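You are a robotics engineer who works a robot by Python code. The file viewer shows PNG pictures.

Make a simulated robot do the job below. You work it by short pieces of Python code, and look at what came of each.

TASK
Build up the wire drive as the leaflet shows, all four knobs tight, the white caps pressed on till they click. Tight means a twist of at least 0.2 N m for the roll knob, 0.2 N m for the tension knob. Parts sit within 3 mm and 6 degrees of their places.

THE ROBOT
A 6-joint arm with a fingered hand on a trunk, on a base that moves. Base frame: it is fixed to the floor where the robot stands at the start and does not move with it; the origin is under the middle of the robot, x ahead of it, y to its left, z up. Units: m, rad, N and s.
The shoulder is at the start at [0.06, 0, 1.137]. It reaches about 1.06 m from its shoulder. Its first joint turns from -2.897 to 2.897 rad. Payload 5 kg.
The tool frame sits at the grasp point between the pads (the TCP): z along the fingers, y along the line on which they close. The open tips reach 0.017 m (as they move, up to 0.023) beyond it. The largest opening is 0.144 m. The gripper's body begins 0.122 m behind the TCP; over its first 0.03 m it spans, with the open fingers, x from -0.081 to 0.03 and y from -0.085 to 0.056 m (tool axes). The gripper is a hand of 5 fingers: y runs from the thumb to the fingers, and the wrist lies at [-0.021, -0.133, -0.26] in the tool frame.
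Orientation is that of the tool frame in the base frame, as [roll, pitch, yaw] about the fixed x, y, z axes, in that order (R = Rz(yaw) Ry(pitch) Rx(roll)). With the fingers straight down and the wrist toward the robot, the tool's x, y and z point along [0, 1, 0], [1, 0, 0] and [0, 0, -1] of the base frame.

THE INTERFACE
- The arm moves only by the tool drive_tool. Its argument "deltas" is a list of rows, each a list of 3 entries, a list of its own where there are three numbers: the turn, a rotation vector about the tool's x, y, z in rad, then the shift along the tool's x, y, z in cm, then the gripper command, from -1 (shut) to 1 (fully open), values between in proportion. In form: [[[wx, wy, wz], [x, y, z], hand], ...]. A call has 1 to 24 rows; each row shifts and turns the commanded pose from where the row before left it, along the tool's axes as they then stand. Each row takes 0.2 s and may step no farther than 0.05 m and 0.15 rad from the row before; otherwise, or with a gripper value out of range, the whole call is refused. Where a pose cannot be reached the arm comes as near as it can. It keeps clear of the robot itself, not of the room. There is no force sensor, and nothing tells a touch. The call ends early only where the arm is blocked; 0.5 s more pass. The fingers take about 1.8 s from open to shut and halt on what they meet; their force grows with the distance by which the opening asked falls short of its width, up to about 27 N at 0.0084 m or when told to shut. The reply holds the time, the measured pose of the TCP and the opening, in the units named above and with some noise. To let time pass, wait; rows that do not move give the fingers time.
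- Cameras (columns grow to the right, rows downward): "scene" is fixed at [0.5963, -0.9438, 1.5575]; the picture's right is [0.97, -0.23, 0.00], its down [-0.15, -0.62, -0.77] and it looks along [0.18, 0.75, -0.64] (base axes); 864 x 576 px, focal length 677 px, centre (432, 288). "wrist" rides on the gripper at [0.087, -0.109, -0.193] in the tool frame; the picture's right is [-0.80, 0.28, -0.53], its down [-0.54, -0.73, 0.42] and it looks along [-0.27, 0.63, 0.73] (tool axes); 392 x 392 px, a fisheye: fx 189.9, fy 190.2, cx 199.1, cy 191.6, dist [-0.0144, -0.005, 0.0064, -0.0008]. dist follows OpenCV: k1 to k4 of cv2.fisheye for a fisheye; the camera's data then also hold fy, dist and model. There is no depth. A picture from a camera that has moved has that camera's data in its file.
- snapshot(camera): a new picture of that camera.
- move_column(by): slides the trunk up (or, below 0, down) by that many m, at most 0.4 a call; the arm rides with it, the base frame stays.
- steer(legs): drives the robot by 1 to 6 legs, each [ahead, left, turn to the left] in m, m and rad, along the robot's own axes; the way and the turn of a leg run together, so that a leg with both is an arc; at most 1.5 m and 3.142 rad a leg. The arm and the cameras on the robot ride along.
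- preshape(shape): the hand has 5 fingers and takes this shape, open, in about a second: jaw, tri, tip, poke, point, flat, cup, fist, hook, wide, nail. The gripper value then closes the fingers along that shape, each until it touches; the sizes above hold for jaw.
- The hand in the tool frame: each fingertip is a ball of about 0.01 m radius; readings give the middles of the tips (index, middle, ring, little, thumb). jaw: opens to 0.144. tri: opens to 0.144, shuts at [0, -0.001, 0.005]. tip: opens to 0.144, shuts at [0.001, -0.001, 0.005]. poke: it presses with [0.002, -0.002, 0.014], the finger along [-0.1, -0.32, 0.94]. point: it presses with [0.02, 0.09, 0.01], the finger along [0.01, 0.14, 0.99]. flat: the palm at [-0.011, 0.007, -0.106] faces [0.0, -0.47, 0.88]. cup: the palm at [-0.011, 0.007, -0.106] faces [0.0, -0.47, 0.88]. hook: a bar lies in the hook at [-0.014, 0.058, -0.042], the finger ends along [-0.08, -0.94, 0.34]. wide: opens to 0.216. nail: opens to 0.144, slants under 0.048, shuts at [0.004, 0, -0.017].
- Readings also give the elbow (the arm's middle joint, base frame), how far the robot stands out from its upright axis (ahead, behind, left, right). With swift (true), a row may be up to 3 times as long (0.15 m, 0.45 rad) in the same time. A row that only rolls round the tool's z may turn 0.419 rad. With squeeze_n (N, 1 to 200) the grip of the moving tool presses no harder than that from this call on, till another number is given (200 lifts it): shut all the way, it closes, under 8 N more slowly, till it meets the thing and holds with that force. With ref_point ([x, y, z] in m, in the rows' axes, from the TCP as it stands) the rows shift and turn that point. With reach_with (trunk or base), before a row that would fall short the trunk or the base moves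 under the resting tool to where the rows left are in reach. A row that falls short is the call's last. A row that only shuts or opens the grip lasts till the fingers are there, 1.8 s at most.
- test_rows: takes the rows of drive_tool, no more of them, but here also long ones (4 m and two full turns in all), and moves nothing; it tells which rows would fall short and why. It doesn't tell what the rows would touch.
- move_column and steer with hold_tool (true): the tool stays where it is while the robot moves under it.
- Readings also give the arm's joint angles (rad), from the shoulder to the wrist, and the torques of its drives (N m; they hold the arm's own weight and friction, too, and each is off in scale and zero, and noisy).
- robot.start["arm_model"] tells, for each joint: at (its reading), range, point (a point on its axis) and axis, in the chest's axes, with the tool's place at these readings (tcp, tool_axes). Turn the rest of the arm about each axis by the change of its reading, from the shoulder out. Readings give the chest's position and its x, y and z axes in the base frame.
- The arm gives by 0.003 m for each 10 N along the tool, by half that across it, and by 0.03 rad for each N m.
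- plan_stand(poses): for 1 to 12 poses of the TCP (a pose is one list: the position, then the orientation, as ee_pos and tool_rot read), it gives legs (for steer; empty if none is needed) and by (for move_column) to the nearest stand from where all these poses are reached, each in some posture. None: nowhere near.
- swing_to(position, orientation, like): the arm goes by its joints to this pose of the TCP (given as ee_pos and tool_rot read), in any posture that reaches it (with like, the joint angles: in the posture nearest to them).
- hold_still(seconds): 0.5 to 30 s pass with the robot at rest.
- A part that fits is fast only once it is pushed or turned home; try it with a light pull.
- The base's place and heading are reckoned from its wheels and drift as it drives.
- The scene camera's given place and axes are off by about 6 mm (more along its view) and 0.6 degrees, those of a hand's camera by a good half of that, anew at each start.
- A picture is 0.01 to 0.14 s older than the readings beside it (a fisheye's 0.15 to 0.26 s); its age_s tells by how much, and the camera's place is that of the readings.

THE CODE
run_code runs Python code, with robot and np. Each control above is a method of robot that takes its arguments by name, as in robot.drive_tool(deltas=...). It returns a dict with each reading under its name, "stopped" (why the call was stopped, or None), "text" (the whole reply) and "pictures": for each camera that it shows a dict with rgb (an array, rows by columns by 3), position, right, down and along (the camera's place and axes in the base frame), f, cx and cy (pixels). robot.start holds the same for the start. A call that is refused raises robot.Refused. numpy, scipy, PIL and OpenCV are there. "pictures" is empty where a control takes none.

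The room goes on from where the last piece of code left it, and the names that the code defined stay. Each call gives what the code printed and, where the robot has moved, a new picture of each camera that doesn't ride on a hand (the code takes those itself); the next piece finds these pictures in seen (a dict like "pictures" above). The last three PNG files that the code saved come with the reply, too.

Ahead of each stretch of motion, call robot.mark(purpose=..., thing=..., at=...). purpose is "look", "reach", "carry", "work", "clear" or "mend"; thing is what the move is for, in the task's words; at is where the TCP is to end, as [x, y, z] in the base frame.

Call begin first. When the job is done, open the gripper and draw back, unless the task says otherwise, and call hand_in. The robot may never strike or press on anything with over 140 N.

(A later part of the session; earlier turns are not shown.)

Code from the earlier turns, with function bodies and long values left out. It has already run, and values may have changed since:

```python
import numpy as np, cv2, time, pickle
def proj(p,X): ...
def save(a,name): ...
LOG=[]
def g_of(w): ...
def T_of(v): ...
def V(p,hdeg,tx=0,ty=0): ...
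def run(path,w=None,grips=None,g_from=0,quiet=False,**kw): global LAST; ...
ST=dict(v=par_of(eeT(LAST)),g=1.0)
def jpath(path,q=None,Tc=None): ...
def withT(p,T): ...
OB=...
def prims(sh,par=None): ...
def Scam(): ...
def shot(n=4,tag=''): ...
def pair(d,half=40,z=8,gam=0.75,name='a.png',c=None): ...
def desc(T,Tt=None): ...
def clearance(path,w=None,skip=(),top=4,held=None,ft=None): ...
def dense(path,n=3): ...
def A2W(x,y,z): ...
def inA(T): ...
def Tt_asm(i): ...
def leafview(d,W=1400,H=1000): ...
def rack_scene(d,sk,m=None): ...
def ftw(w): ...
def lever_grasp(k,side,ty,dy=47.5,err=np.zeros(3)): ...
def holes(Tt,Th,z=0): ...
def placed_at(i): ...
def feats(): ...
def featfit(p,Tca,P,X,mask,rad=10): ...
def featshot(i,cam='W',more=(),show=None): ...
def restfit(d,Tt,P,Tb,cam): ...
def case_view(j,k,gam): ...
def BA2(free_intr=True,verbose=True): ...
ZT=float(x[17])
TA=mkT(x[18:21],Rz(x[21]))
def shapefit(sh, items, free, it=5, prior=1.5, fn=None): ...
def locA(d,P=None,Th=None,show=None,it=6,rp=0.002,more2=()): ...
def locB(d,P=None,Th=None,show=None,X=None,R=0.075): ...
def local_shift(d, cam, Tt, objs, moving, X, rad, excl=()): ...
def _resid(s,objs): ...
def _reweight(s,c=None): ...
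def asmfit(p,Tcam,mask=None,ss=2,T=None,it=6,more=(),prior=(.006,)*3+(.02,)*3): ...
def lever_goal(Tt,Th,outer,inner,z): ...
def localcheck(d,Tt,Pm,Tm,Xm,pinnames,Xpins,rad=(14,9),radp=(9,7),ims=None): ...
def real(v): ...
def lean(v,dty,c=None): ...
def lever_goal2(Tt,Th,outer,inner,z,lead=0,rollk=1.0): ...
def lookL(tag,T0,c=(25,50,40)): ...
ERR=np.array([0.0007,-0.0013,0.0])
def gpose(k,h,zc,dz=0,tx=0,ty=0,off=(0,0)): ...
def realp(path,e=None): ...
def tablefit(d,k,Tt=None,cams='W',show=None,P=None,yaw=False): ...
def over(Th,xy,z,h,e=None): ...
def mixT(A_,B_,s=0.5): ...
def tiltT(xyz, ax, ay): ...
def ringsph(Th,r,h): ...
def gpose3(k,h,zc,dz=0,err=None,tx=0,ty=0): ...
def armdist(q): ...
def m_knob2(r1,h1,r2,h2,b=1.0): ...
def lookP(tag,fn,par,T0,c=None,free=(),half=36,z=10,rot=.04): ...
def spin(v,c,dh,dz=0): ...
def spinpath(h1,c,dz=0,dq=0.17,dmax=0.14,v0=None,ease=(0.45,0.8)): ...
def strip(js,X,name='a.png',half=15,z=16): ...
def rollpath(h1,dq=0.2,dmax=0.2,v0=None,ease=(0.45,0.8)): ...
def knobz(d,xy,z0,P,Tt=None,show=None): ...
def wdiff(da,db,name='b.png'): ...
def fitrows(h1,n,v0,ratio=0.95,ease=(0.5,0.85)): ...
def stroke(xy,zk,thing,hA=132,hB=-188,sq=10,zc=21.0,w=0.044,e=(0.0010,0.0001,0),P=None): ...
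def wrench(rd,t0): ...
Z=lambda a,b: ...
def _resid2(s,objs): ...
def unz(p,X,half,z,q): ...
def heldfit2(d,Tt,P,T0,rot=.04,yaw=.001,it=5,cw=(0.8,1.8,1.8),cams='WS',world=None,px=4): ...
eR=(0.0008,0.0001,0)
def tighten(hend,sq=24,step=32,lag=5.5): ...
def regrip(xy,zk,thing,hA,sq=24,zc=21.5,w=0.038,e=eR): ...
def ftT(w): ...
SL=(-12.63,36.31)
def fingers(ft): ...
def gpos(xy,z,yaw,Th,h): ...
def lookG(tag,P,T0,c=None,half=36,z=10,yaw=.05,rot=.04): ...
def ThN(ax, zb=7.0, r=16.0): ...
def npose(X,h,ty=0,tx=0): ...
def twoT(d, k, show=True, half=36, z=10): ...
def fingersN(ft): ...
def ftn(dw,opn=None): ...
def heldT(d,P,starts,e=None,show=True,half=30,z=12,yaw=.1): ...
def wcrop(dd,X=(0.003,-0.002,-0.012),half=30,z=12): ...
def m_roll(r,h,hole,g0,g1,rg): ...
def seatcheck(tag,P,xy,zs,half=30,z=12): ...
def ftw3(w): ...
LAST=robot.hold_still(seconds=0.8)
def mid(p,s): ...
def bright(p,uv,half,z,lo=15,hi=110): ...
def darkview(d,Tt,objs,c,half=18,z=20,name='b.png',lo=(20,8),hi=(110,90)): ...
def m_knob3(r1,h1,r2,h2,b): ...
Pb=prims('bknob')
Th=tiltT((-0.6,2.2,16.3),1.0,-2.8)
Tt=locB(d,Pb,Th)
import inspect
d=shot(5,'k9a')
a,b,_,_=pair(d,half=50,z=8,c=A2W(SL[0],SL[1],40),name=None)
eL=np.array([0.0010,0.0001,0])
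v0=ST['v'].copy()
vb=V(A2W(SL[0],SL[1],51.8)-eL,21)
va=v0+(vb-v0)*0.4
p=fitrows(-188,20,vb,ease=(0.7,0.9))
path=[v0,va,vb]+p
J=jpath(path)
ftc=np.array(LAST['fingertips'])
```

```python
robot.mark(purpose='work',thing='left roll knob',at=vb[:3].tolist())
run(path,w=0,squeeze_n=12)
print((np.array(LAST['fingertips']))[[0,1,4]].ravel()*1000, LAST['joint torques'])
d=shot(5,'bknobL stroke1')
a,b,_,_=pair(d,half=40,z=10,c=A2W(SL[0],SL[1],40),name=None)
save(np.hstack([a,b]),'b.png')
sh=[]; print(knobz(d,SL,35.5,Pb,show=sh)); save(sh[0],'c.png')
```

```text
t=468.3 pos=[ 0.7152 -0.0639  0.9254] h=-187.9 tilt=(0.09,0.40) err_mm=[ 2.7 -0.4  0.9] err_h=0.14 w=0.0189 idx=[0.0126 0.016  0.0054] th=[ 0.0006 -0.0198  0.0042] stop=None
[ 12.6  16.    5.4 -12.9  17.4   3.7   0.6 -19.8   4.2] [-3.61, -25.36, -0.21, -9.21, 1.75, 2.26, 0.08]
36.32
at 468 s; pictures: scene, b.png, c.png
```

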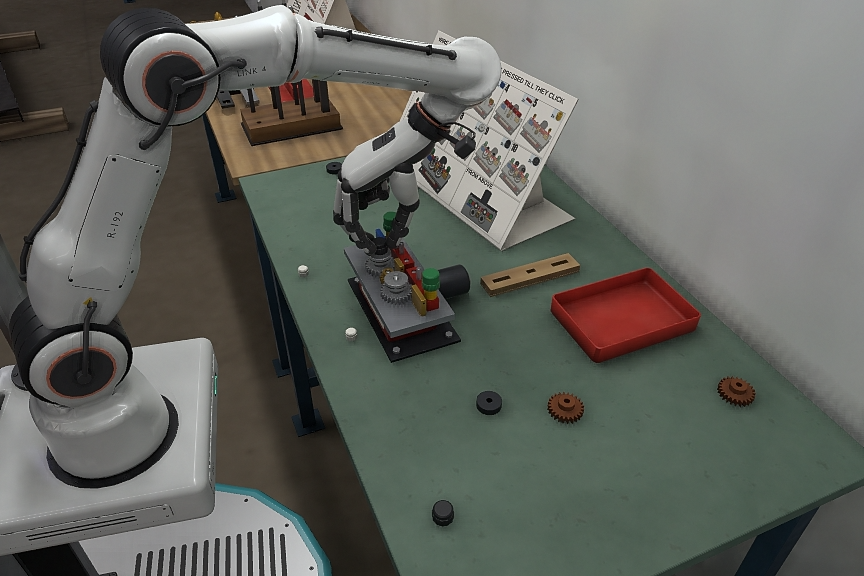

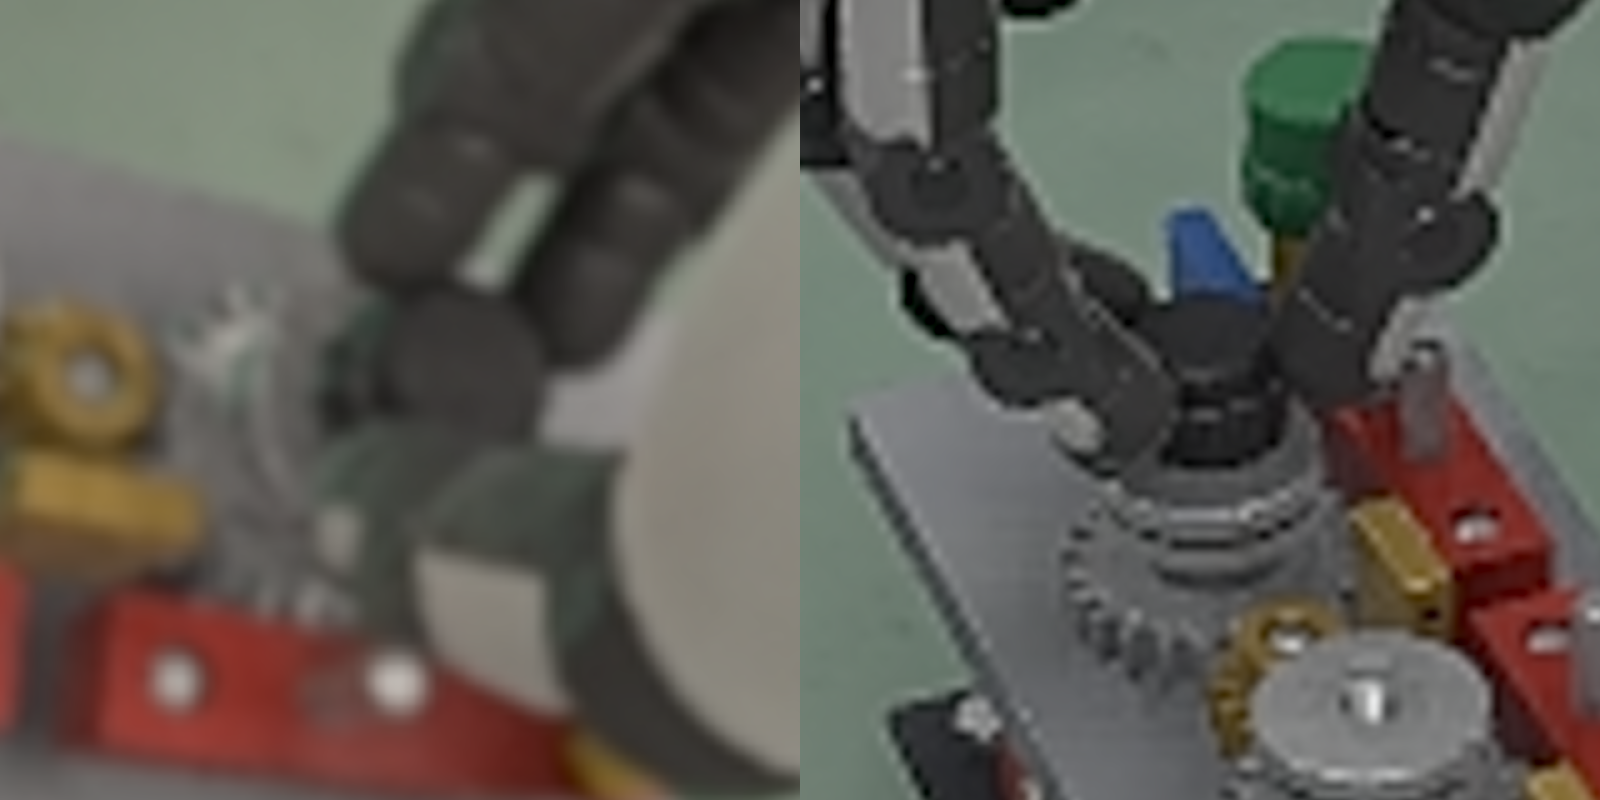

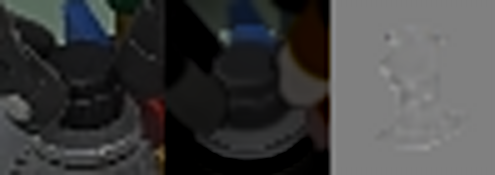

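```python
sh=[]
for e in LOG[-3:]:
    Tt_=locB(e,Pb,Th)
    print(e['tag'], knobz(e,SL,36,Pb,Tt=Tt_,show=sh), knobz(e,SL,35,Pb), np.round((np.linalg.inv(TA)@Tt_)[:3,3]*1000,2))
    T2,dz_,er,vs=heldfit2(e,Tt_,Pb,Th,yaw=.001,rot=.04); print('  ',desc(T2),inA(Tt_@T2))
def scrop(e,c,half=22,z=18):
    uv=proj(withT(e['S'],Scam()),c); o,m=bright(e['S'],uv,half,z,8,120); return o
c=A2W(SL[0],SL[1],42)
save(np.hstack([scrop(e,c) for e in LOG[-2:]]),'b.png')
```

```text
vs cmd (mm,mrad): vis [ 2.5 -0.4  0.9  1.3  1.9  0.4] ee [ 2.6  1.   1.4  2.1 -6.4 -2.8] cam [ 1.2  1.3  2.8  0.8 -9.8 -1.4]
inner shift [ 0.07 -0.24] tool moves by [-0.15 -0.18 -0.08] n 2570
bknobL on shaft 37.09 37.09 [-13.82  36.13  52.79]
   tool xyz [-0.64  2.52 15.96] tilt(axis in tool x,y) [ 1.6 -3.1] yaw 0.0 asm xyz [-11.73  36.48  36.76] tilt [-1.87  0.62] yaw 25.12
vs cmd (mm,mrad): vis [ 2.5 -0.4  0.9  1.3  1.8  0.4] ee [ 2.6  1.   1.4  2.1 -6.4 -2.8] cam [ 1.2  1.3  2.8  0.8 -9.8 -1.4]
inner shift [ 0.09 -0.22] tool moves by [-0.16 -0.15 -0.09] n 2570
k9a 37.06 37.08 [-13.82  36.13  52.77]
   tool xyz [-0.78  2.67 16.04] tilt(axis in tool x,y) [ 1.7 -3.7] yaw 0.0 asm xyz [-11.53  36.41  36.65] tilt [-2.44  0.48] yaw 25.13
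vs cmd (mm,mrad): vis [ 2.1 -0.7  1.3 10.  -3.1  3.3] ee [ 2.7 -0.4  0.9  2.4  1.6  7. ] cam [ 4.9 -0.3  1.3  4.4 -1.   5.9]
inner shift [0.1  0.08] tool moves by [-0.05 -0.11 -0.03] n 3907
bknobL stroke1 36.32 36.3 [-11.73  35.27  53.11]
   tool xyz [-0.95  1.1  16.62] tilt(axis in tool x,y) [-0.1 -0.7] yaw 0.0 asm xyz [-12.56  36.47  36.49] tilt [0.98 0.04] yaw 162.53
at 468 s; pictures: b.png
```

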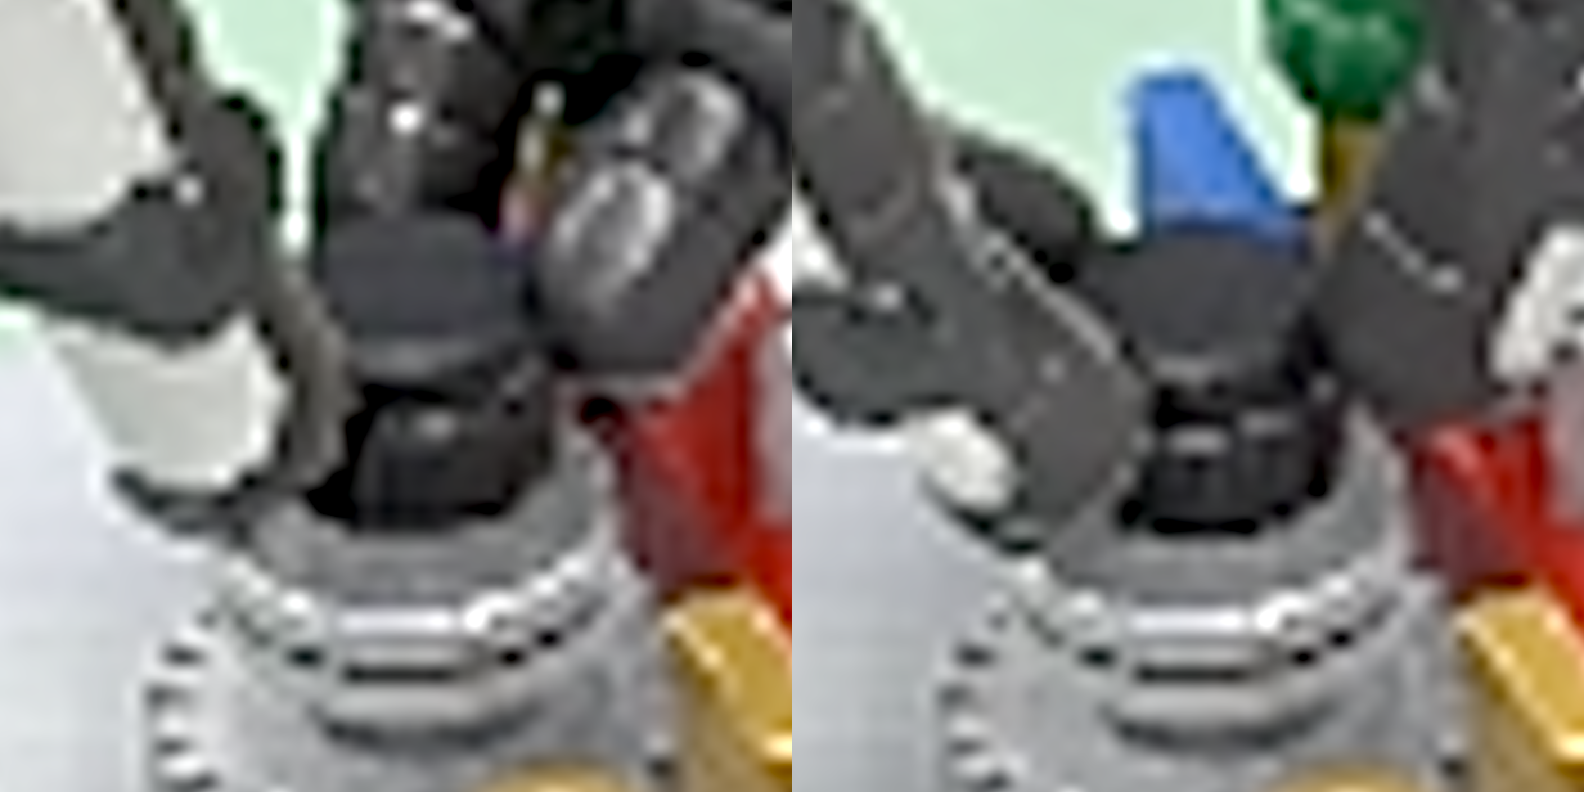

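```python
def clr_roll(xy,z,ft,hs=range(-190,140,10),skip=('bknobL','bknobR')):
    out=[]
    for h in hs:
        v=V(A2W(xy[0],xy[1],z),h); c=clearance([v],ft=ft,skip=skip,top=1)[0]; out.append((c[1],h,c[0],c[2]))
    return sorted(out)[:3]
for w in (0.026,0.030):
    for z in (50,52,54,56,58,60):
        print(w,z,clr_roll(SL,z,ftw3(w)))
for z in (48,50,52): print('shut',z,clr_roll(SL,z,np.array(LAST['fingertips'])))
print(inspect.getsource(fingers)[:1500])
```

```text
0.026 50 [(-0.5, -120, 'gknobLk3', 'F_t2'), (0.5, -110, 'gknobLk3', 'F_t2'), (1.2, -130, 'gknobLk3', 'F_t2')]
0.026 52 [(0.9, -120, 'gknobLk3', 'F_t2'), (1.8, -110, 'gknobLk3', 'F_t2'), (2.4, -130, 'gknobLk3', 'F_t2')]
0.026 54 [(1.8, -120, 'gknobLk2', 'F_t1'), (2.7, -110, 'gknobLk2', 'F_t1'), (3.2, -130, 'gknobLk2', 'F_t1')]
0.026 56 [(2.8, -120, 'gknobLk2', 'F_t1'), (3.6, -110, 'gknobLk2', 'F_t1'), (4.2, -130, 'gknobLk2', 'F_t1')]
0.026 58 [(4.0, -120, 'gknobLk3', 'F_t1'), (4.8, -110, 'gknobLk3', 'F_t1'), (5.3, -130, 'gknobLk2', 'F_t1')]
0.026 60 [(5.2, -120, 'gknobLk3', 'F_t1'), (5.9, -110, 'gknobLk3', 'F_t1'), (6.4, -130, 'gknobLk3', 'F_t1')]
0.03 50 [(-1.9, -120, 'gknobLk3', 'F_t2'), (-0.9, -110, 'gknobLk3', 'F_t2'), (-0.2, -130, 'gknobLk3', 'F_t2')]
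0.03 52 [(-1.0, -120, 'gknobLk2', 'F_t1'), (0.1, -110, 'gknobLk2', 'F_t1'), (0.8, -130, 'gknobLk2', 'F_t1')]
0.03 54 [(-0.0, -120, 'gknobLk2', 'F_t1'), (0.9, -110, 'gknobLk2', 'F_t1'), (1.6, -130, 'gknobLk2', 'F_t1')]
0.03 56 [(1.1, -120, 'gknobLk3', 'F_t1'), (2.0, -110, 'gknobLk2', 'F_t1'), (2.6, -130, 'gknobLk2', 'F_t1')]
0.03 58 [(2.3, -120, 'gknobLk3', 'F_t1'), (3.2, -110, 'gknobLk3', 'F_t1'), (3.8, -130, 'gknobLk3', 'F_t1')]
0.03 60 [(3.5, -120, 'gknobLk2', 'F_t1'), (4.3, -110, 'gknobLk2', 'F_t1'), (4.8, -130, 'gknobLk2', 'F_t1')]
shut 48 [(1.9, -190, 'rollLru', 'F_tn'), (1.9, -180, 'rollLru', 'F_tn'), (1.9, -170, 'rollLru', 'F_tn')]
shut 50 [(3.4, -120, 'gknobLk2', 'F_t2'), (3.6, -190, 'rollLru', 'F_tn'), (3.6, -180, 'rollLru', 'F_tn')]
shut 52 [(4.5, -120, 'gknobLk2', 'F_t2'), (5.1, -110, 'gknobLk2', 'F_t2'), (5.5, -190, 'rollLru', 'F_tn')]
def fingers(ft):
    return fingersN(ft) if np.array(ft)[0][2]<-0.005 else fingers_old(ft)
at 468 s; pictures: none, as the robot has not moved
```

```python
def backpath(xy,hA,z1,zup=61.0,e=eL,hup=45,hdn=60):
    v0=ST['v'].copy(); h0=np.degrees(v0[3]); z0=(np.linalg.inv(TA)@np.r_[v0[:3],1])[2]*1000
    vb=V(A2W(xy[0],xy[1],z1)-np.array(e),h0); p=rollpath(hA,0.45,0.38,vb); out=[]
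    for x in p:
        h=np.degrees(x[3]); a=np.clip((h-h0)/hup,0,1); b=np.clip((hA-h)/hdn,0,1); a=np.sin(a*np.pi/2); b=b*b*(3-2*b)
        z=min(z0+(zup-z0)*a, z1+(zup-z1)*b) if h-h0>hup else z0+(zup-z0)*a
        y=np.array(x); y[:3]=A2W(xy[0],xy[1],z)-np.array(e); out.append(y)
    return [v0]+out
bp=backpath(SL,135,51.5)
print([(round(np.degrees(x[3])),round((np.linalg.inv(TA)@np.r_[x[:3],1])[2]*1000,1)) for x in bp])
print(np.round(jpath(bp)[[0,5,10,-3,-2,-1]],2)); print(robot.start['arm_model']['range'])
print(clearance(realp(dense(bp),eL),ft=ftw3(0.028),skip=('bknobL',),top=6))
```

```text
[(-188, np.float64(51.8)), (-178, np.float64(54.8)), (-161, np.float64(59.2)), (-140, np.float64(61.0)), (-118, np.float64(61.0)), (-97, np.float64(61.0)), (-75, np.float64(61.0)), (-54, np.float64(61.0)), (-32, np.float64(61.0)), (-11, np.float64(61.0)), (6, np.float64(61.0)), (17, np.float64(61.0)), (27, np.float64(61.0)), (36, np.float64(61.0)), (49, np.float64(61.0)), (65, np.float64(61.0)), (87, np.float64(60.1)), (108, np.float64(55.5)), (125, np.float64(52.2)), (135, np.float64(51.5))]
[[-0.36  0.43  0.    1.48 -0.53  2.28  2.79  1.  ]
 [-0.7   0.27  0.    1.68 -1.13  2.07  1.74  1.  ]
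 [-0.53 -0.29  0.    2.29 -0.63  0.68  0.55  1.  ]
 [-0.17  0.15  0.    1.85  0.2   1.58 -2.41  1.  ]
 [-0.21  0.25  0.    1.73  0.03  1.78 -2.69  1.  ]
 [-0.24  0.3   0.    1.66 -0.07  1.9  -2.85  1.  ]]
[[-2.86234, 2.86234], [-1.46608, 2.05949], [0.0, 0.0], [0.03491, 2.56563], [-2.86234, 2.86234], [-2.86234, 2.86234], [-3.00197, 3.00197]]
[('gknobLk2', 4.8, 'F_t1', 15), ('gknobLk3', 5.1, 'F_t1', 15), ('smallg', 5.2, 'F_tn', 60), ('_levLlpin', 5.6, 'F_tn', 7), ('rollLru', 8.2, 'F_t0', 60), ('blueg', 12.2, 'F_m0', 55)]
at 468 s; pictures: none, as the robot has not moved
```

```python
def stroke2(xy,z1,thing,hA=135,hB=-190,sq=10,w=0.028,e=eL,zup=61.0):
    bp=backpath(xy,hA,z1,zup,e); robot.mark(purpose='reach',thing=thing,at=bp[-1][:3].tolist())
    run(bp,grips=[g_of(w)]*(len(bp)-1)+[g_of(w-0.004)],squeeze_n=sq)
    robot.mark(purpose='work',thing=thing,at=bp[-1][:3].tolist())
    p=fitrows(hB,23,ST['v'].copy()); run([ST['v'].copy()]+p,w=0,squeeze_n=sq)
    print((np.array(LAST['fingertips']))[[0,1,4]].ravel()*1000, LAST['joint torques'])
try:
    stroke2(SL,51.5,'left roll knob')
    d=shot(5,'bknobL stroke2'); print(knobz(d,SL,35.2,Pb))
    save(np.hstack([scrop(e,A2W(SL[0],SL[1],42)) for e in LOG[-2:]]),'b.png')
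except robot.Refused as ex: print('refused',ex)
```

```text
refused row 2 steps farther than a row can; nothing moved
at 468 s; pictures: scene
```

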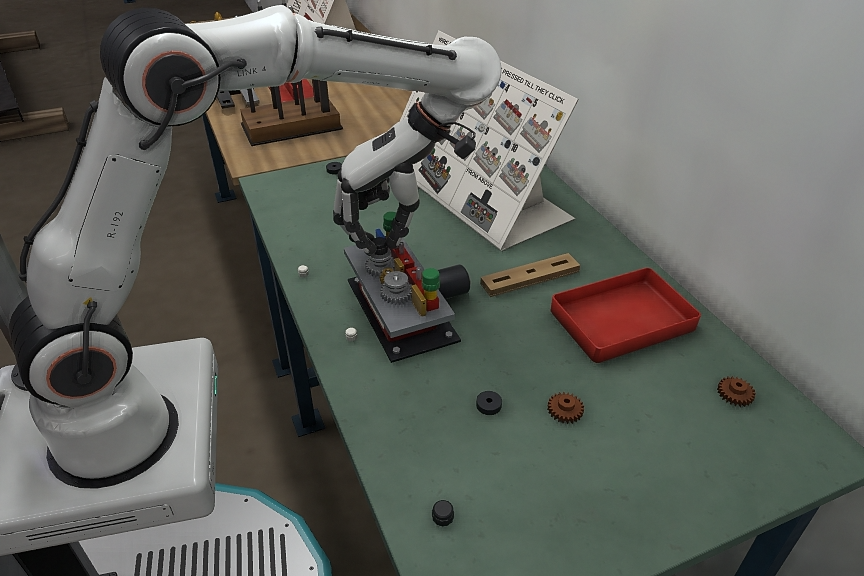

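```python
def backpath(xy,hA,z1,zup=61.0,e=eL):
    v0=ST['v'].copy(); h0=np.degrees(v0[3]); z0=(np.linalg.inv(TA)@np.r_[v0[:3],1])[2]*1000
    f=lambda z,h: V(A2W(xy[0],xy[1],z)-np.array(e),h)
    a=[f(z0+(zup-z0)*0.5,h0+5),f(zup,h0+13.3)]
    p=rollpath(hA-13.3,0.45,0.38,a[-1],ease=(0.7,))
    return [v0]+a+p+[f(z1+(zup-z1)*0.4,hA-5),f(z1,hA)]
bp=backpath(SL,135,51.5); print(len(bp),clearance(realp(dense(bp),eL),ft=ftw3(0.028),skip=('bknobL',),top=4))
stroke2(SL,51.5,'left roll knob')
d=shot(5,'bknobL stroke2'); print(knobz(d,SL,35.2,Pb))
save(np.hstack([scrop(e,A2W(SL[0],SL[1],42)) for e in LOG[-2:]]),'b.png')
```

```text
22 [('gknobLk2', 4.9, 'F_t1', 18), ('gknobLk3', 5.1, 'F_t1', 18), ('smallg', 5.2, 'F_tn', 66), ('_levLlpin', 5.7, 'F_t0', 0)]
t=474.3 pos=[ 0.7144 -0.0638  0.9246] h=135.3 tilt=(0.09,-0.06) err_mm=[ 1.9 -0.3  0.4] err_h=0.30 w=0.0255 idx=[0.012  0.0206 0.0047] th=[ 0.0002 -0.0231  0.0034] stop=None
t=479.9 pos=[ 0.7134 -0.0673  0.9279] h=-190.1 tilt=(0.44,0.34) err_mm=[ 0.9 -3.8  3.7] err_h=-0.10 w=0.0185 idx=[0.0123 0.0156 0.0048] th=[ 0.0093 -0.0144  0.0036] stop=None
[ 12.3  15.6   4.8 -12.8  20.    6.2   9.3 -14.4   3.6] [-6.41, -21.66, -0.23, -8.59, 3.45, 1.91, -0.38]
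35.26
at 480 s; pictures: scene, b.png
```

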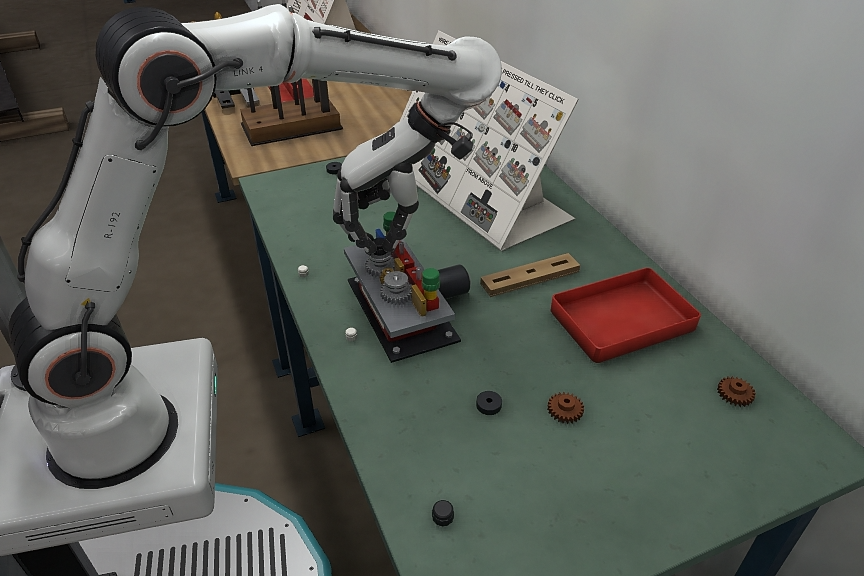

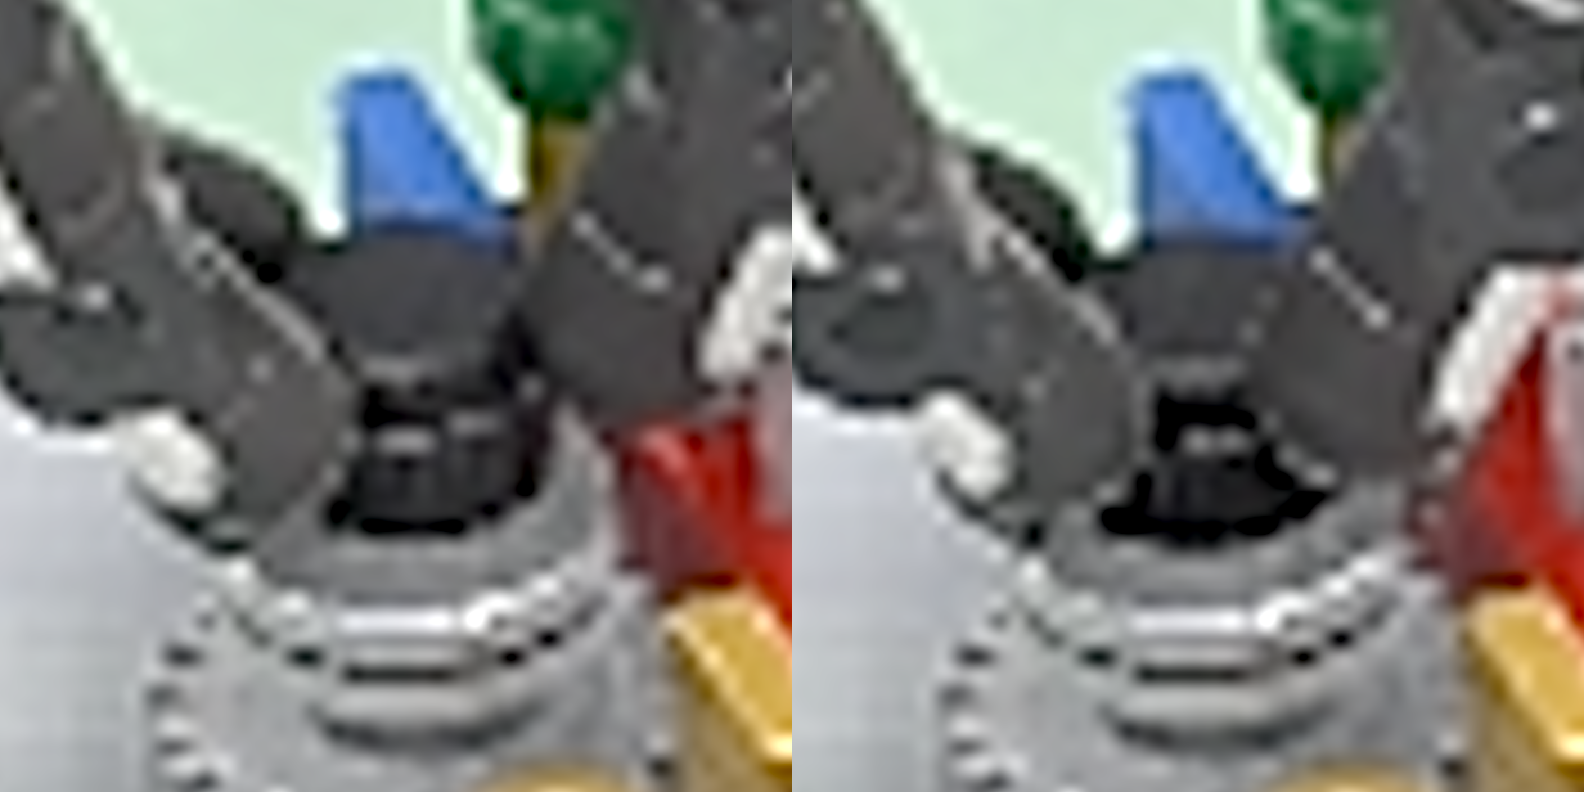

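```python
print(Pb)
print(OB['gknobL'] if 'gknobL' in OB else OB.keys(), OB['bknobL'], OB['bknobR'])
print(prims('gknobL') if 'gknobL' in OB else '')
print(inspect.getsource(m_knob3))
for e in LOG:
    if 'knob' in str(e.get('tag','')).lower(): print(e['tag'], np.round((np.linalg.inv(TA)@np.r_[e['cmd'][:3],1])[:3]*1000,1), round(np.degrees(e['cmd'][3])), np.round((np.array(e['rd']['ee_pos'])-e['cmd'][:3])*1000,1), e['rd']['width'], np.round(np.array(e['rd']['fingertips'])[[0,1,4]].ravel()*1000,0))
```

```text
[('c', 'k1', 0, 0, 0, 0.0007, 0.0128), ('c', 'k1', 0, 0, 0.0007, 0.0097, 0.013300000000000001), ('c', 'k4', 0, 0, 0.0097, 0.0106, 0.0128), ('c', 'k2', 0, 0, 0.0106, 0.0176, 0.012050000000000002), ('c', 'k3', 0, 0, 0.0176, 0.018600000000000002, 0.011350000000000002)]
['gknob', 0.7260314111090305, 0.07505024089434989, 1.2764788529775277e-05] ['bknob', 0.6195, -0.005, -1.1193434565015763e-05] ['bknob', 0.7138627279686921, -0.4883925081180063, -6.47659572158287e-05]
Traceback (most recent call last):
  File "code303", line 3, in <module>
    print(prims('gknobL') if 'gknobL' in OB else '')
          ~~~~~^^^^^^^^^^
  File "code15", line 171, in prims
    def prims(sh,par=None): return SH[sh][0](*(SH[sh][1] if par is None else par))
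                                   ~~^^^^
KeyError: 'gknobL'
at 480 s; pictures: none, as the robot has not moved
```

```python
print(np.round(np.array([p[4:] for p in prims('gknob')])*1000,1))
for e in LOG:
    if 'knob' in str(e.get('tag','')).lower(): print(e['tag'], np.round((np.linalg.inv(TA)@np.r_[e['cmd'][:3],1])[:3]*1000,1), round(np.degrees(e['cmd'][3])), np.round((np.array(e['rd']['ee_pos'])-e['cmd'][:3])*1000,1), e['rd']['width'], np.round(np.array(e['rd']['fingertips'])[[0,1,4]].ravel()*1000,0))
```

```text
[[ 0.   1.  13.1]
 [ 1.   8.  13.7]
 [ 8.   9.  13.1]
 [ 9.  22.3 12.5]
 [22.3 23.3 11.8]]
over gknobL [ 24.3 172.4  40.4] 45 [ 0.6  2.6 -0.1] 0.1339 [ 11.  78.   5. -13.  73.   6.   0. -82.   3.]
around gknobL [ 21.1 170.6 -45.1] 45 [ 1.8  1.4 -0.1] 0.0344 [ 12.  25.   5. -12.  26.   5.  -1. -26.   3.]
gknobL gripped [ 21.1 170.6 -45.1] 45 [1.7 1.4 0.1] 0.0181 [ 12.  16.   6. -12.  19.   5.   0. -23.   4.]
gknobL over stud [25.9 84.1 74.7] 35 [0.5 0.  0.5] 0.0155 [ 12.  15.   5. -13.  18.   6.   0. -20.   3.]
gknobL on stud [23.7 84.6 68.8] 35 [-0.1  0.2 -0. ] 0.016 [ 13.  15.   5. -12.  18.   5.   0. -20.   3.]
gknobL on stud 2 [24.  84.9 63.8] 35 [1.3 1.2 3.3] 0.0166 [ 13.  15.   5. -12.  18.   5.   0. -20.   3.]
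gknobL turned 100 [26.1 84.3 63.8] -65 [1.1 1.1 3.4] 0.0166 [ 12.  15.   5. -13.  17.   4.   0. -20.   3.]
gknobL turned 220 [24.9 81.8 63.8] -185 [1.  0.4 3.1] 0.0185 [ 13.  14.   5. -12.  17.   4.  -1. -20.   4.]
gknobL pulled [24.9 81.8 71.3] -185 [ 1.2  1.1 -3.3] 0.0154 [ 13.  15.   5. -13.  18.   5.  -1. -20.   4.]
gknobL regrip open [24.2 83.5 67. ] 128 [0.1 0.5 0. ] 0.0457 [ 13.  32.   6. -13.  32.   5.  -0. -33.   4.]
gknobL regripped [24.2 83.5 67. ] 128 [ 0.1 -0.4 -1.2] 0.0181 [ 12.  14.   6. -12.  17.   5.  -0. -21.   4.]
gknobL turned 323 [24.2 83.5 67. ] 25 [-0.5  2.4 -1.3] 0.0156 [ 13.  14.   6. -12.  17.   5.   1. -20.   4.]
gknobL turned 428 [24.2 83.5 67. ] -80 [ 2.9  2.8 -0.3] 0.0146 [ 13.  14.   6. -13.  17.   6.   3. -20.   4.]
gknobL turned 533 [24.2 83.5 67. ] -185 [ 0.3 -1.2 -0.1] 0.0146 [ 12.  13.   6. -12.  17.   5.  -1. -21.   4.]
gknobL turned 853 [24.2 83.5 65.4] -188 [ 0.3  0.5 -0.8] 0.015 [ 14.  13.   6. -12.  16.   5.  -1. -22.   4.]
gknobL turned 1173 [24.2 83.5 64.4] -188 [ 0.1  0.9 -0.5] 0.0166 [ 13.  14.   5. -12.  17.   6.  -1. -22.   4.]
gknobL turned 1493 [24.2 83.5 63.3] -188 [ 0.4 -0.3  0.2] 0.0167 [ 12.  14.   5. -13.  17.   5.  -1. -22.   4.]
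gknobL turned 1813 [24.2 83.5 62.2] -188 [ 0.3 -1.6  0.2] 0.014 [ 13.  12.   4. -13.  17.   6.   2. -22.   4.]
gknobL tighten 1 [24.2 83.5 62.9] -160 [-0.1  0.3 -0.5] 0.0135 [ 13.  13.   5. -14.  14.   5.  -8. -20.   3.]
gknobL let go [24.2 83.5 62.9] -160 [-0.1  0.5 -0.4] 0.0438 [ 13.  31.   5. -13.  31.   6.  -0. -32.   4.]
over gknobR [392.8 -52.   -0.1] 20 [ 0.7 -0.  -1.1] 0.0346 [ 12.  28.   6. -14.  28.   6.   0. -30.   4.]
around gknobR [396.8 -48.9 -46.3] 20 [ 1.1  0.  -0.7] 0.0335 [ 11.  27.   6. -13.  27.   6.  -0. -27.   4.]
gknobR gripped [396.8 -48.9 -46.3] 20 [ 1.1  0.1 -0.5] 0.0155 [ 13.  14.   6. -12.  17.   5.   0. -20.   4.]
gknobR over stud [ 24.  -82.3  75.2] 35 [ 0.3 -0.5 -0.4] 0.0142 [ 13.  14.   6. -14.  17.   6.   2. -21.   4.]
gknobR on stud [ 24.6 -83.   65.9] 35 [ 0.5 -0.1  0.7] 0.0151 [ 13.  14.   6. -14.  17.   6.   2. -21.   4.]
gknobR turned 223 [ 24.6 -83.5  65.9] -188 [ 2.1 -0.5  1.5] 0.0158 [ 12.  14.   6. -13.  17.   4.  -0. -21.   4.]
gknobR turned 548 [ 24.4 -83.4  66.3] -205 [0.3 1.4 0.7] 0.0156 [ 14.  13.   5. -12.  15.   6.  -2. -23.   4.]
gknobR turned 873 [ 24.4 -83.4  65.1] -205 [-0.4 -0.7 -2. ] 0.018 [ 13.  14.   5. -13.  18.   5.  -1. -22.   4.]
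gknobR turned 1198 [ 24.4 -83.4  64.2] -205 [ 0.2 -0.2 -0.6] 0.0177 [ 13.  14.   4. -13.  16.   5.   0. -23.   4.]
gknobR tighten [ 24.4 -83.4  62.7] -208 [ 1.7  0.9 -0.3] 0.013 [ 13.  13.   7. -11.  16.   6.  -2. -21.   4.]
gknobR tighten 2 [ 24.4 -83.4  62.6] -153 [ 1.5  0.7 -1.3] 0.0145 [ 11.  15.   5. -14.  15.   5.  -6. -20.   3.]
gknobR tighten 3 [ 24.4 -83.4  62.6] -170 [ 0.7  1.2 -0.7] 0.0136 [ 14.  15.   6. -13.  14.   5.  -6. -18.   3.]
gknobR released [ 24.4 -83.4  62.6] -170 [ 0.1  1.2 -1. ] 0.0415 [ 12.  31.   5. -12.  31.   6.   0. -33.   5.]
over bknobL [-95.4 110.6 -20.6] -90 [ 1.6 -0.7 -1.6] 0.0427 [ 12.  29.   6. -14.  30.   5.   1. -32.   4.]
around bknobL [-95.4 111.9 -51.6] -90 [1.2 1.3 0.3] 0.0363 [ 13.  28.   6. -13.  28.   5.  -0. -30.   3.]
bknobL gripped [-95.9 111.3 -53.2] -90 [0.9 1.1 1.3] 0.0188 [ 12.  17.   4. -12.  20.   6.   0. -19.   5.]
bknobL lifted [-95.9 111.3 -39.2] -90 [1.5 1.3 0.6] 0.0166 [ 12.  17.   6. -12.  18.   4.   1. -20.   4.]
bknobL over shaft [-15.   36.   61.9] 35 [ 1.9 -0.6 -1.1] 0.0161 [ 13.  16.   6. -12.  18.   4.   1. -20.   4.]
bknobL over shaft b [-15.   36.   61.9] 35 [ 1.9 -0.6 -1.1] 0.0161 [ 13.  16.   6. -12.  18.   4.   1. -20.   4.]
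bknobL at shaft [-15.7  38.   59. ] 35 [ 0.4 -0.2 -1.2] 0.0161 [ 13.  16.   6. -12.  18.   4.   1. -20.   4.]
bknobL on shaft [-16.   37.1  52. ] 35 [2.6 1.  1.4] 0.0165 [ 13.  16.   6. -12.  18.   4.   1. -20.   4.]
bknobL stroke1 [-13.6  36.4  51.8] -188 [ 2.7 -0.4  0.9] 0.0189 [ 13.  16.   5. -13.  17.   4.   1. -20.   4.]
bknobL stroke2 [-13.6  36.4  51.5] -190 [ 0.9 -3.8  3.7] 0.0185 [ 12.  16.   5. -13.  20.   6.   9. -14.   4.]
at 480 s; pictures: none, as the robot has not moved
```

```python
stroke2(SL,54.0,'left roll knob',e=np.array([0.0008,-0.0003,0]))
d=shot(5,'bknobL stroke3'); print(knobz(d,SL,34.2,Pb))
save(np.hstack([scrop(e,A2W(SL[0],SL[1],42)) for e in LOG[-2:]]),'b.png')
```

```text
t=485.7 pos=[ 0.7138 -0.0634  0.927 ] h=135.2 tilt=(-0.15,0.00) err_mm=[ 1.1 -0.3  0.3] err_h=0.24 w=0.0273 idx=[0.012  0.0209 0.0051] th=[ 0.     -0.0224  0.0036] stop=None
t=490.9 pos=[ 0.7157 -0.0618  0.929 ] h=-189.9 tilt=(0.03,0.40) err_mm=[3.  1.3 2.3] err_h=0.13 w=0.0213 idx=[0.0119 0.0193 0.0049] th=[ 0.0004 -0.0183  0.0027] stop=None
[ 11.9  19.3   4.9 -11.4  18.4   5.    0.4 -18.3   2.7] [-1.89, -23.69, -0.24, -8.02, 0.09, 2.03, 0.33]
34.68
at 491 s; pictures: scene, b.png
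```

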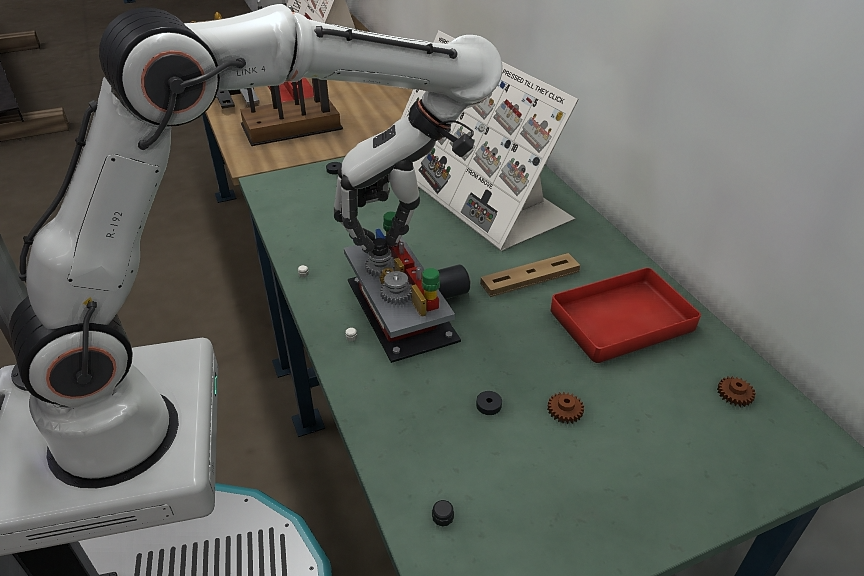

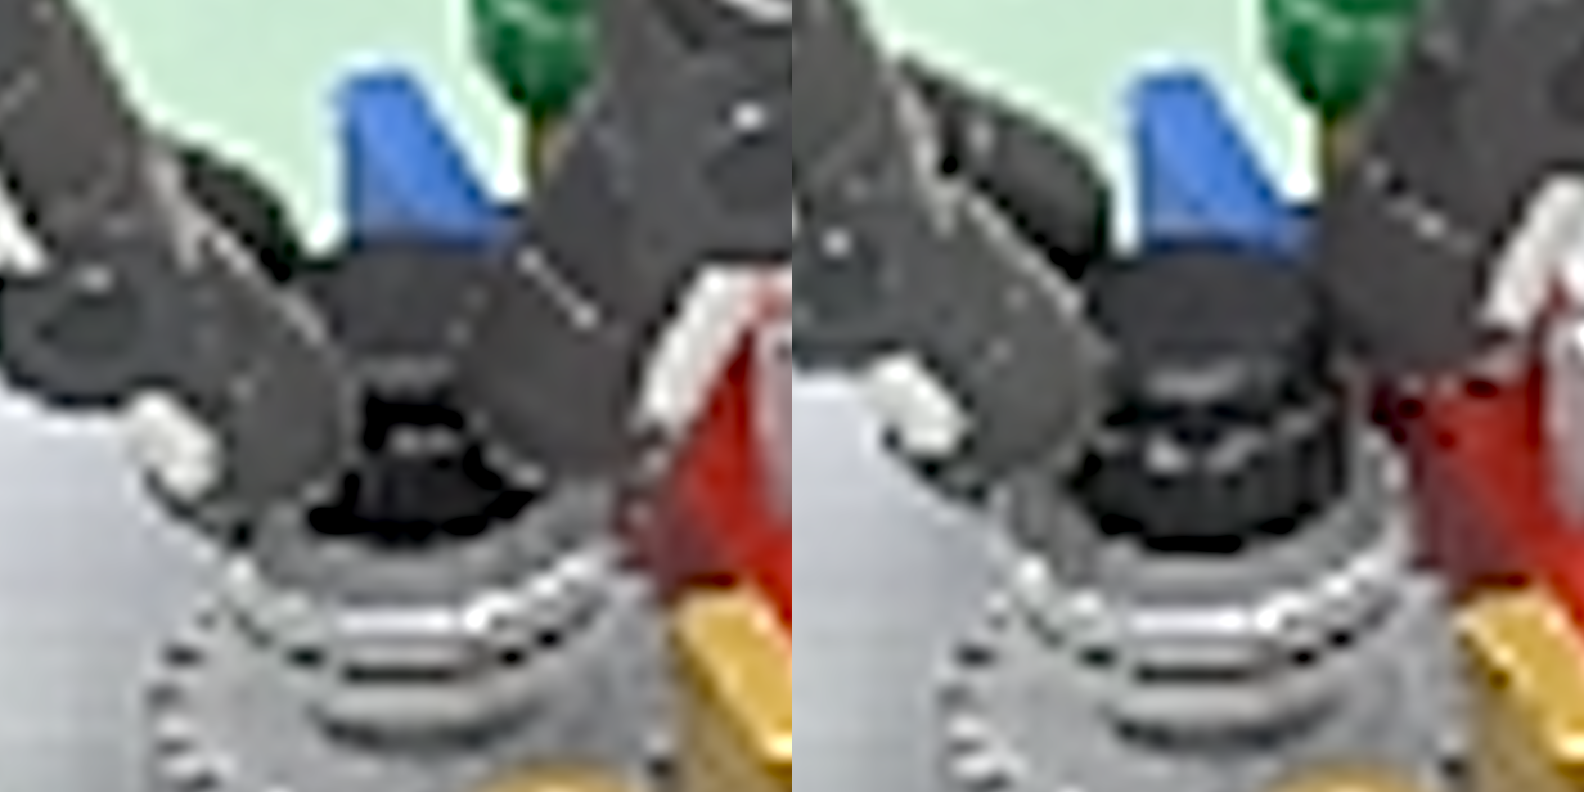

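```python
def edges_k(e,xy,dx=(0,)):
    S=withT(e['S'],Scam()); im=e['S']['rgb'].astype(float); uv=proj(S,A2W(xy[0],xy[1],45)); u=int(round(uv[0])); v=int(round(uv[1]))
    return im[v-14:v+16,u-1:u+3],u,v
for e in LOG[-4:]:
    p,u,v=edges_k(e,SL); print(e['tag'],u,v)
    print('  B',np.round(p[:,1:3,2].mean(1)).astype(int))
S=withT(LOG[-1]['S'],Scam()); print(proj(S,A2W(SL[0],SL[1],45))-proj(S,A2W(SL[0],SL[1],46)))
o=OB['bknobR']; save(np.hstack([scrop(LOG[-1],np.array([o[1],o[2],ZT+0.009])),scrop(LOG[-1],A2W(SL[0],SL[1],42))]),'b.png')
```

```text
k9a 379 246
  B [ 42  30  28  23  21  28  29  27  28  28  26  25  44  40  12  12  30  26  17  16  15  12  21  54  50  55  52 112  61  73]
bknobL stroke1 379 246
  B [ 94  95  95  90  81  37  30  29  28  28  26  25  28  45  22  17  13  55  18  19  19  18  11  55  55  54  51 115  62  73]
bknobL stroke2 379 246
  B [ 97  97  97  91  80  57  32  28  26  25  25  25  23  41  27   9   8  42  19  14  15  13   7  21  60  56  51 110  60  72]
bknobL stroke3 379 246
  B [ 96  97  97  93  83  72  33  28  25  24  24  25  22  35  55  19  16  15  36  21  20  18  16   3  65  56  52 116  63  75]
[0.0296 0.5061]
at 491 s; pictures: b.png
```

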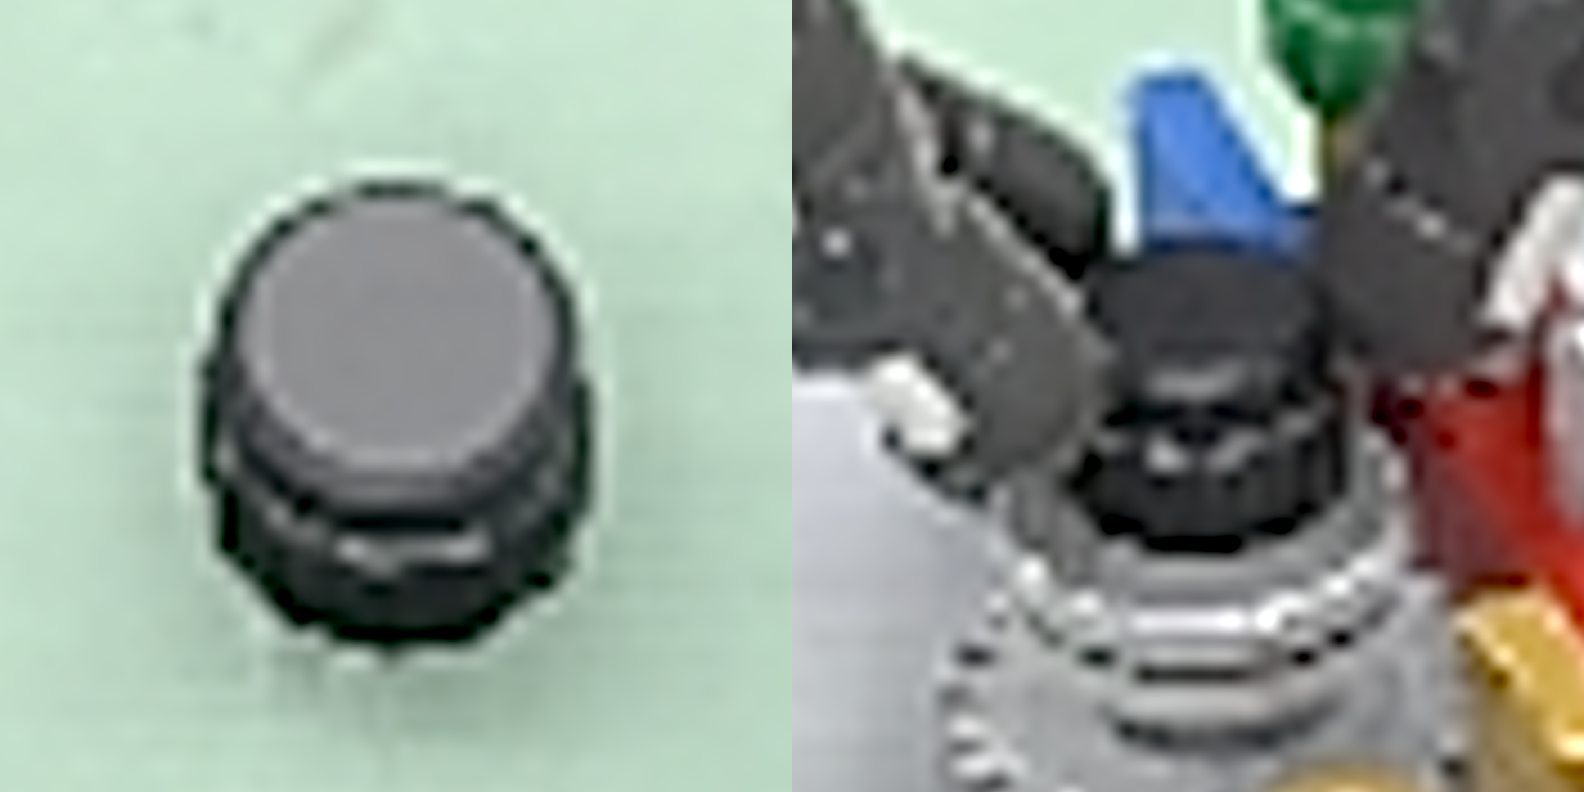

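```python
stroke2(SL,52.0,'left roll knob',sq=13,e=np.array([0.0010,-0.0003,0]))
d=shot(5,'bknobL stroke4'); print(knobz(d,SL,33.6,Pb))
p,u,v=edges_k(d,SL); print(np.round(p[:,1:3,2].mean(1)).astype(int))
save(np.hstack([scrop(e,A2W(SL[0],SL[1],42)) for e in LOG[-2:]]),'b.png')
```

```text
t=497.6 pos=[ 0.7133 -0.0625  0.9244] h=135.0 tilt=(-0.15,0.17) err_mm=[ 0.8  0.6 -0.3] err_h=0.01 w=0.0229 idx=[0.0122 0.022  0.0059] th=[ 0.0002 -0.0236  0.0047] stop=None
t=503.0 pos=[ 0.714  -0.0669  0.9284] h=-190.0 tilt=(0.03,0.86) err_mm=[ 1.5 -3.8  3.7] err_h=-0.04 w=0.0108 idx=[0.0121 0.0109 0.0046] th=[ 0.01   -0.0073  0.0006] stop=None
[ 12.1  10.9   4.6 -12.6  18.    6.5  10.   -7.3   0.6] [-8.08, -22.1, -0.24, -10.09, 4.49, 1.86, -0.65]
33.66
[ 99 101 100  94  79  62  40  35  26  24  23  23  23  25  25  25  22  19  23  34   6  11  11   1  30  50  39 106  61  71]
at 503 s; pictures: scene, b.png
```

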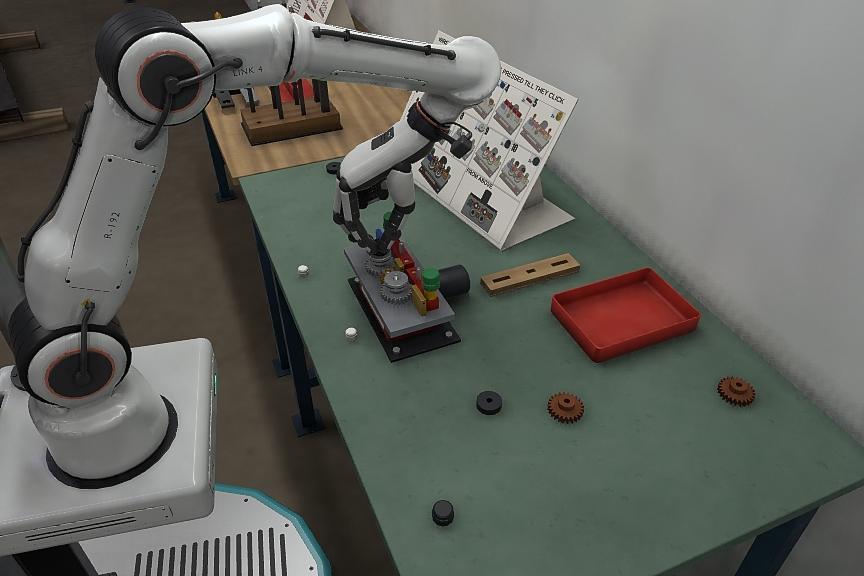

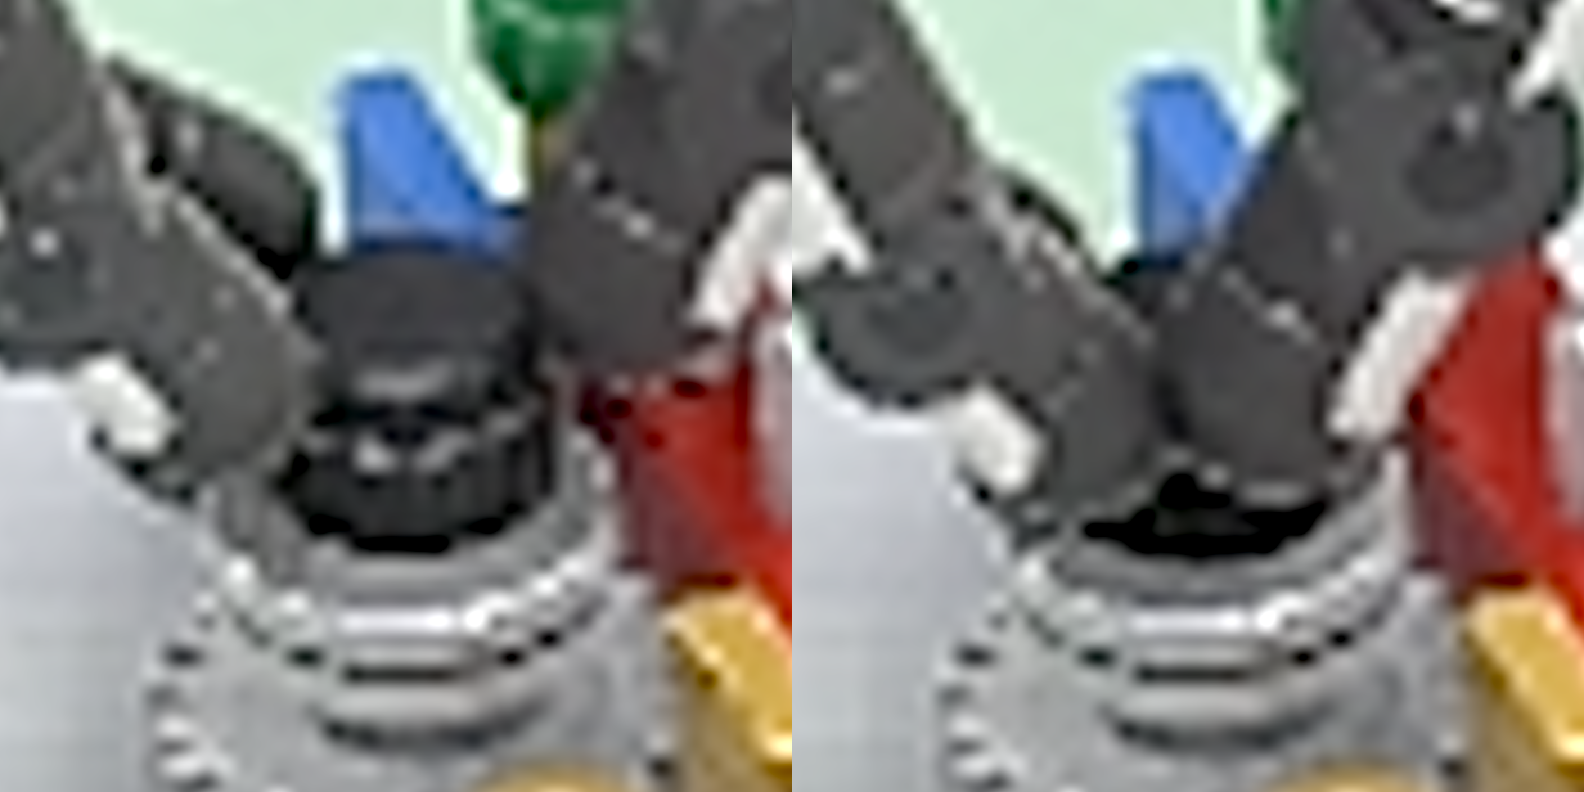

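```python
stroke2(SL,51.8,'left roll knob',sq=7,e=np.array([0.0010,-0.0006,0]))
d=shot(5,'bknobL stroke5'); print(knobz(d,SL,32.6,Pb))
p,u,v=edges_k(d,SL); print(np.round(p[:,1:3,2].mean(1)).astype(int))
save(np.hstack([scrop(e,A2W(SL[0],SL[1],42)) for e in (LOG[-3],LOG[-1])]),'b.png')
```

```text
t=509.1 pos=[ 0.7129 -0.0621  0.9251] h=134.8 tilt=(0.09,-0.06) err_mm=[0.4 0.7 0.6] err_h=-0.16 w=0.0231 idx=[0.0132 0.0215 0.0057] th=[-0.0005 -0.0241  0.0053] stop=None
t=515.0 pos=[ 0.7131 -0.0658  0.928 ] h=-190.1 tilt=(0.03,0.57) err_mm=[ 0.6 -3.   3.5] err_h=-0.10 w=0.0155 idx=[0.0113 0.0099 0.0055] th=[ 0.0019 -0.0191  0.0029] stop=None
[ 11.3   9.9   5.5 -11.9  19.2   6.7   1.9 -19.1   2.9] [-6.0, -21.84, -0.22, -8.73, 3.11, 1.71, -0.4]
32.87
[ 94  96  95  91  84  76  66  34  29  27  26  24  23  21  25  19   9  11  22  30  15  18  19  15   7  66  49 117  60  72]
at 515 s; pictures: scene, b.png
```

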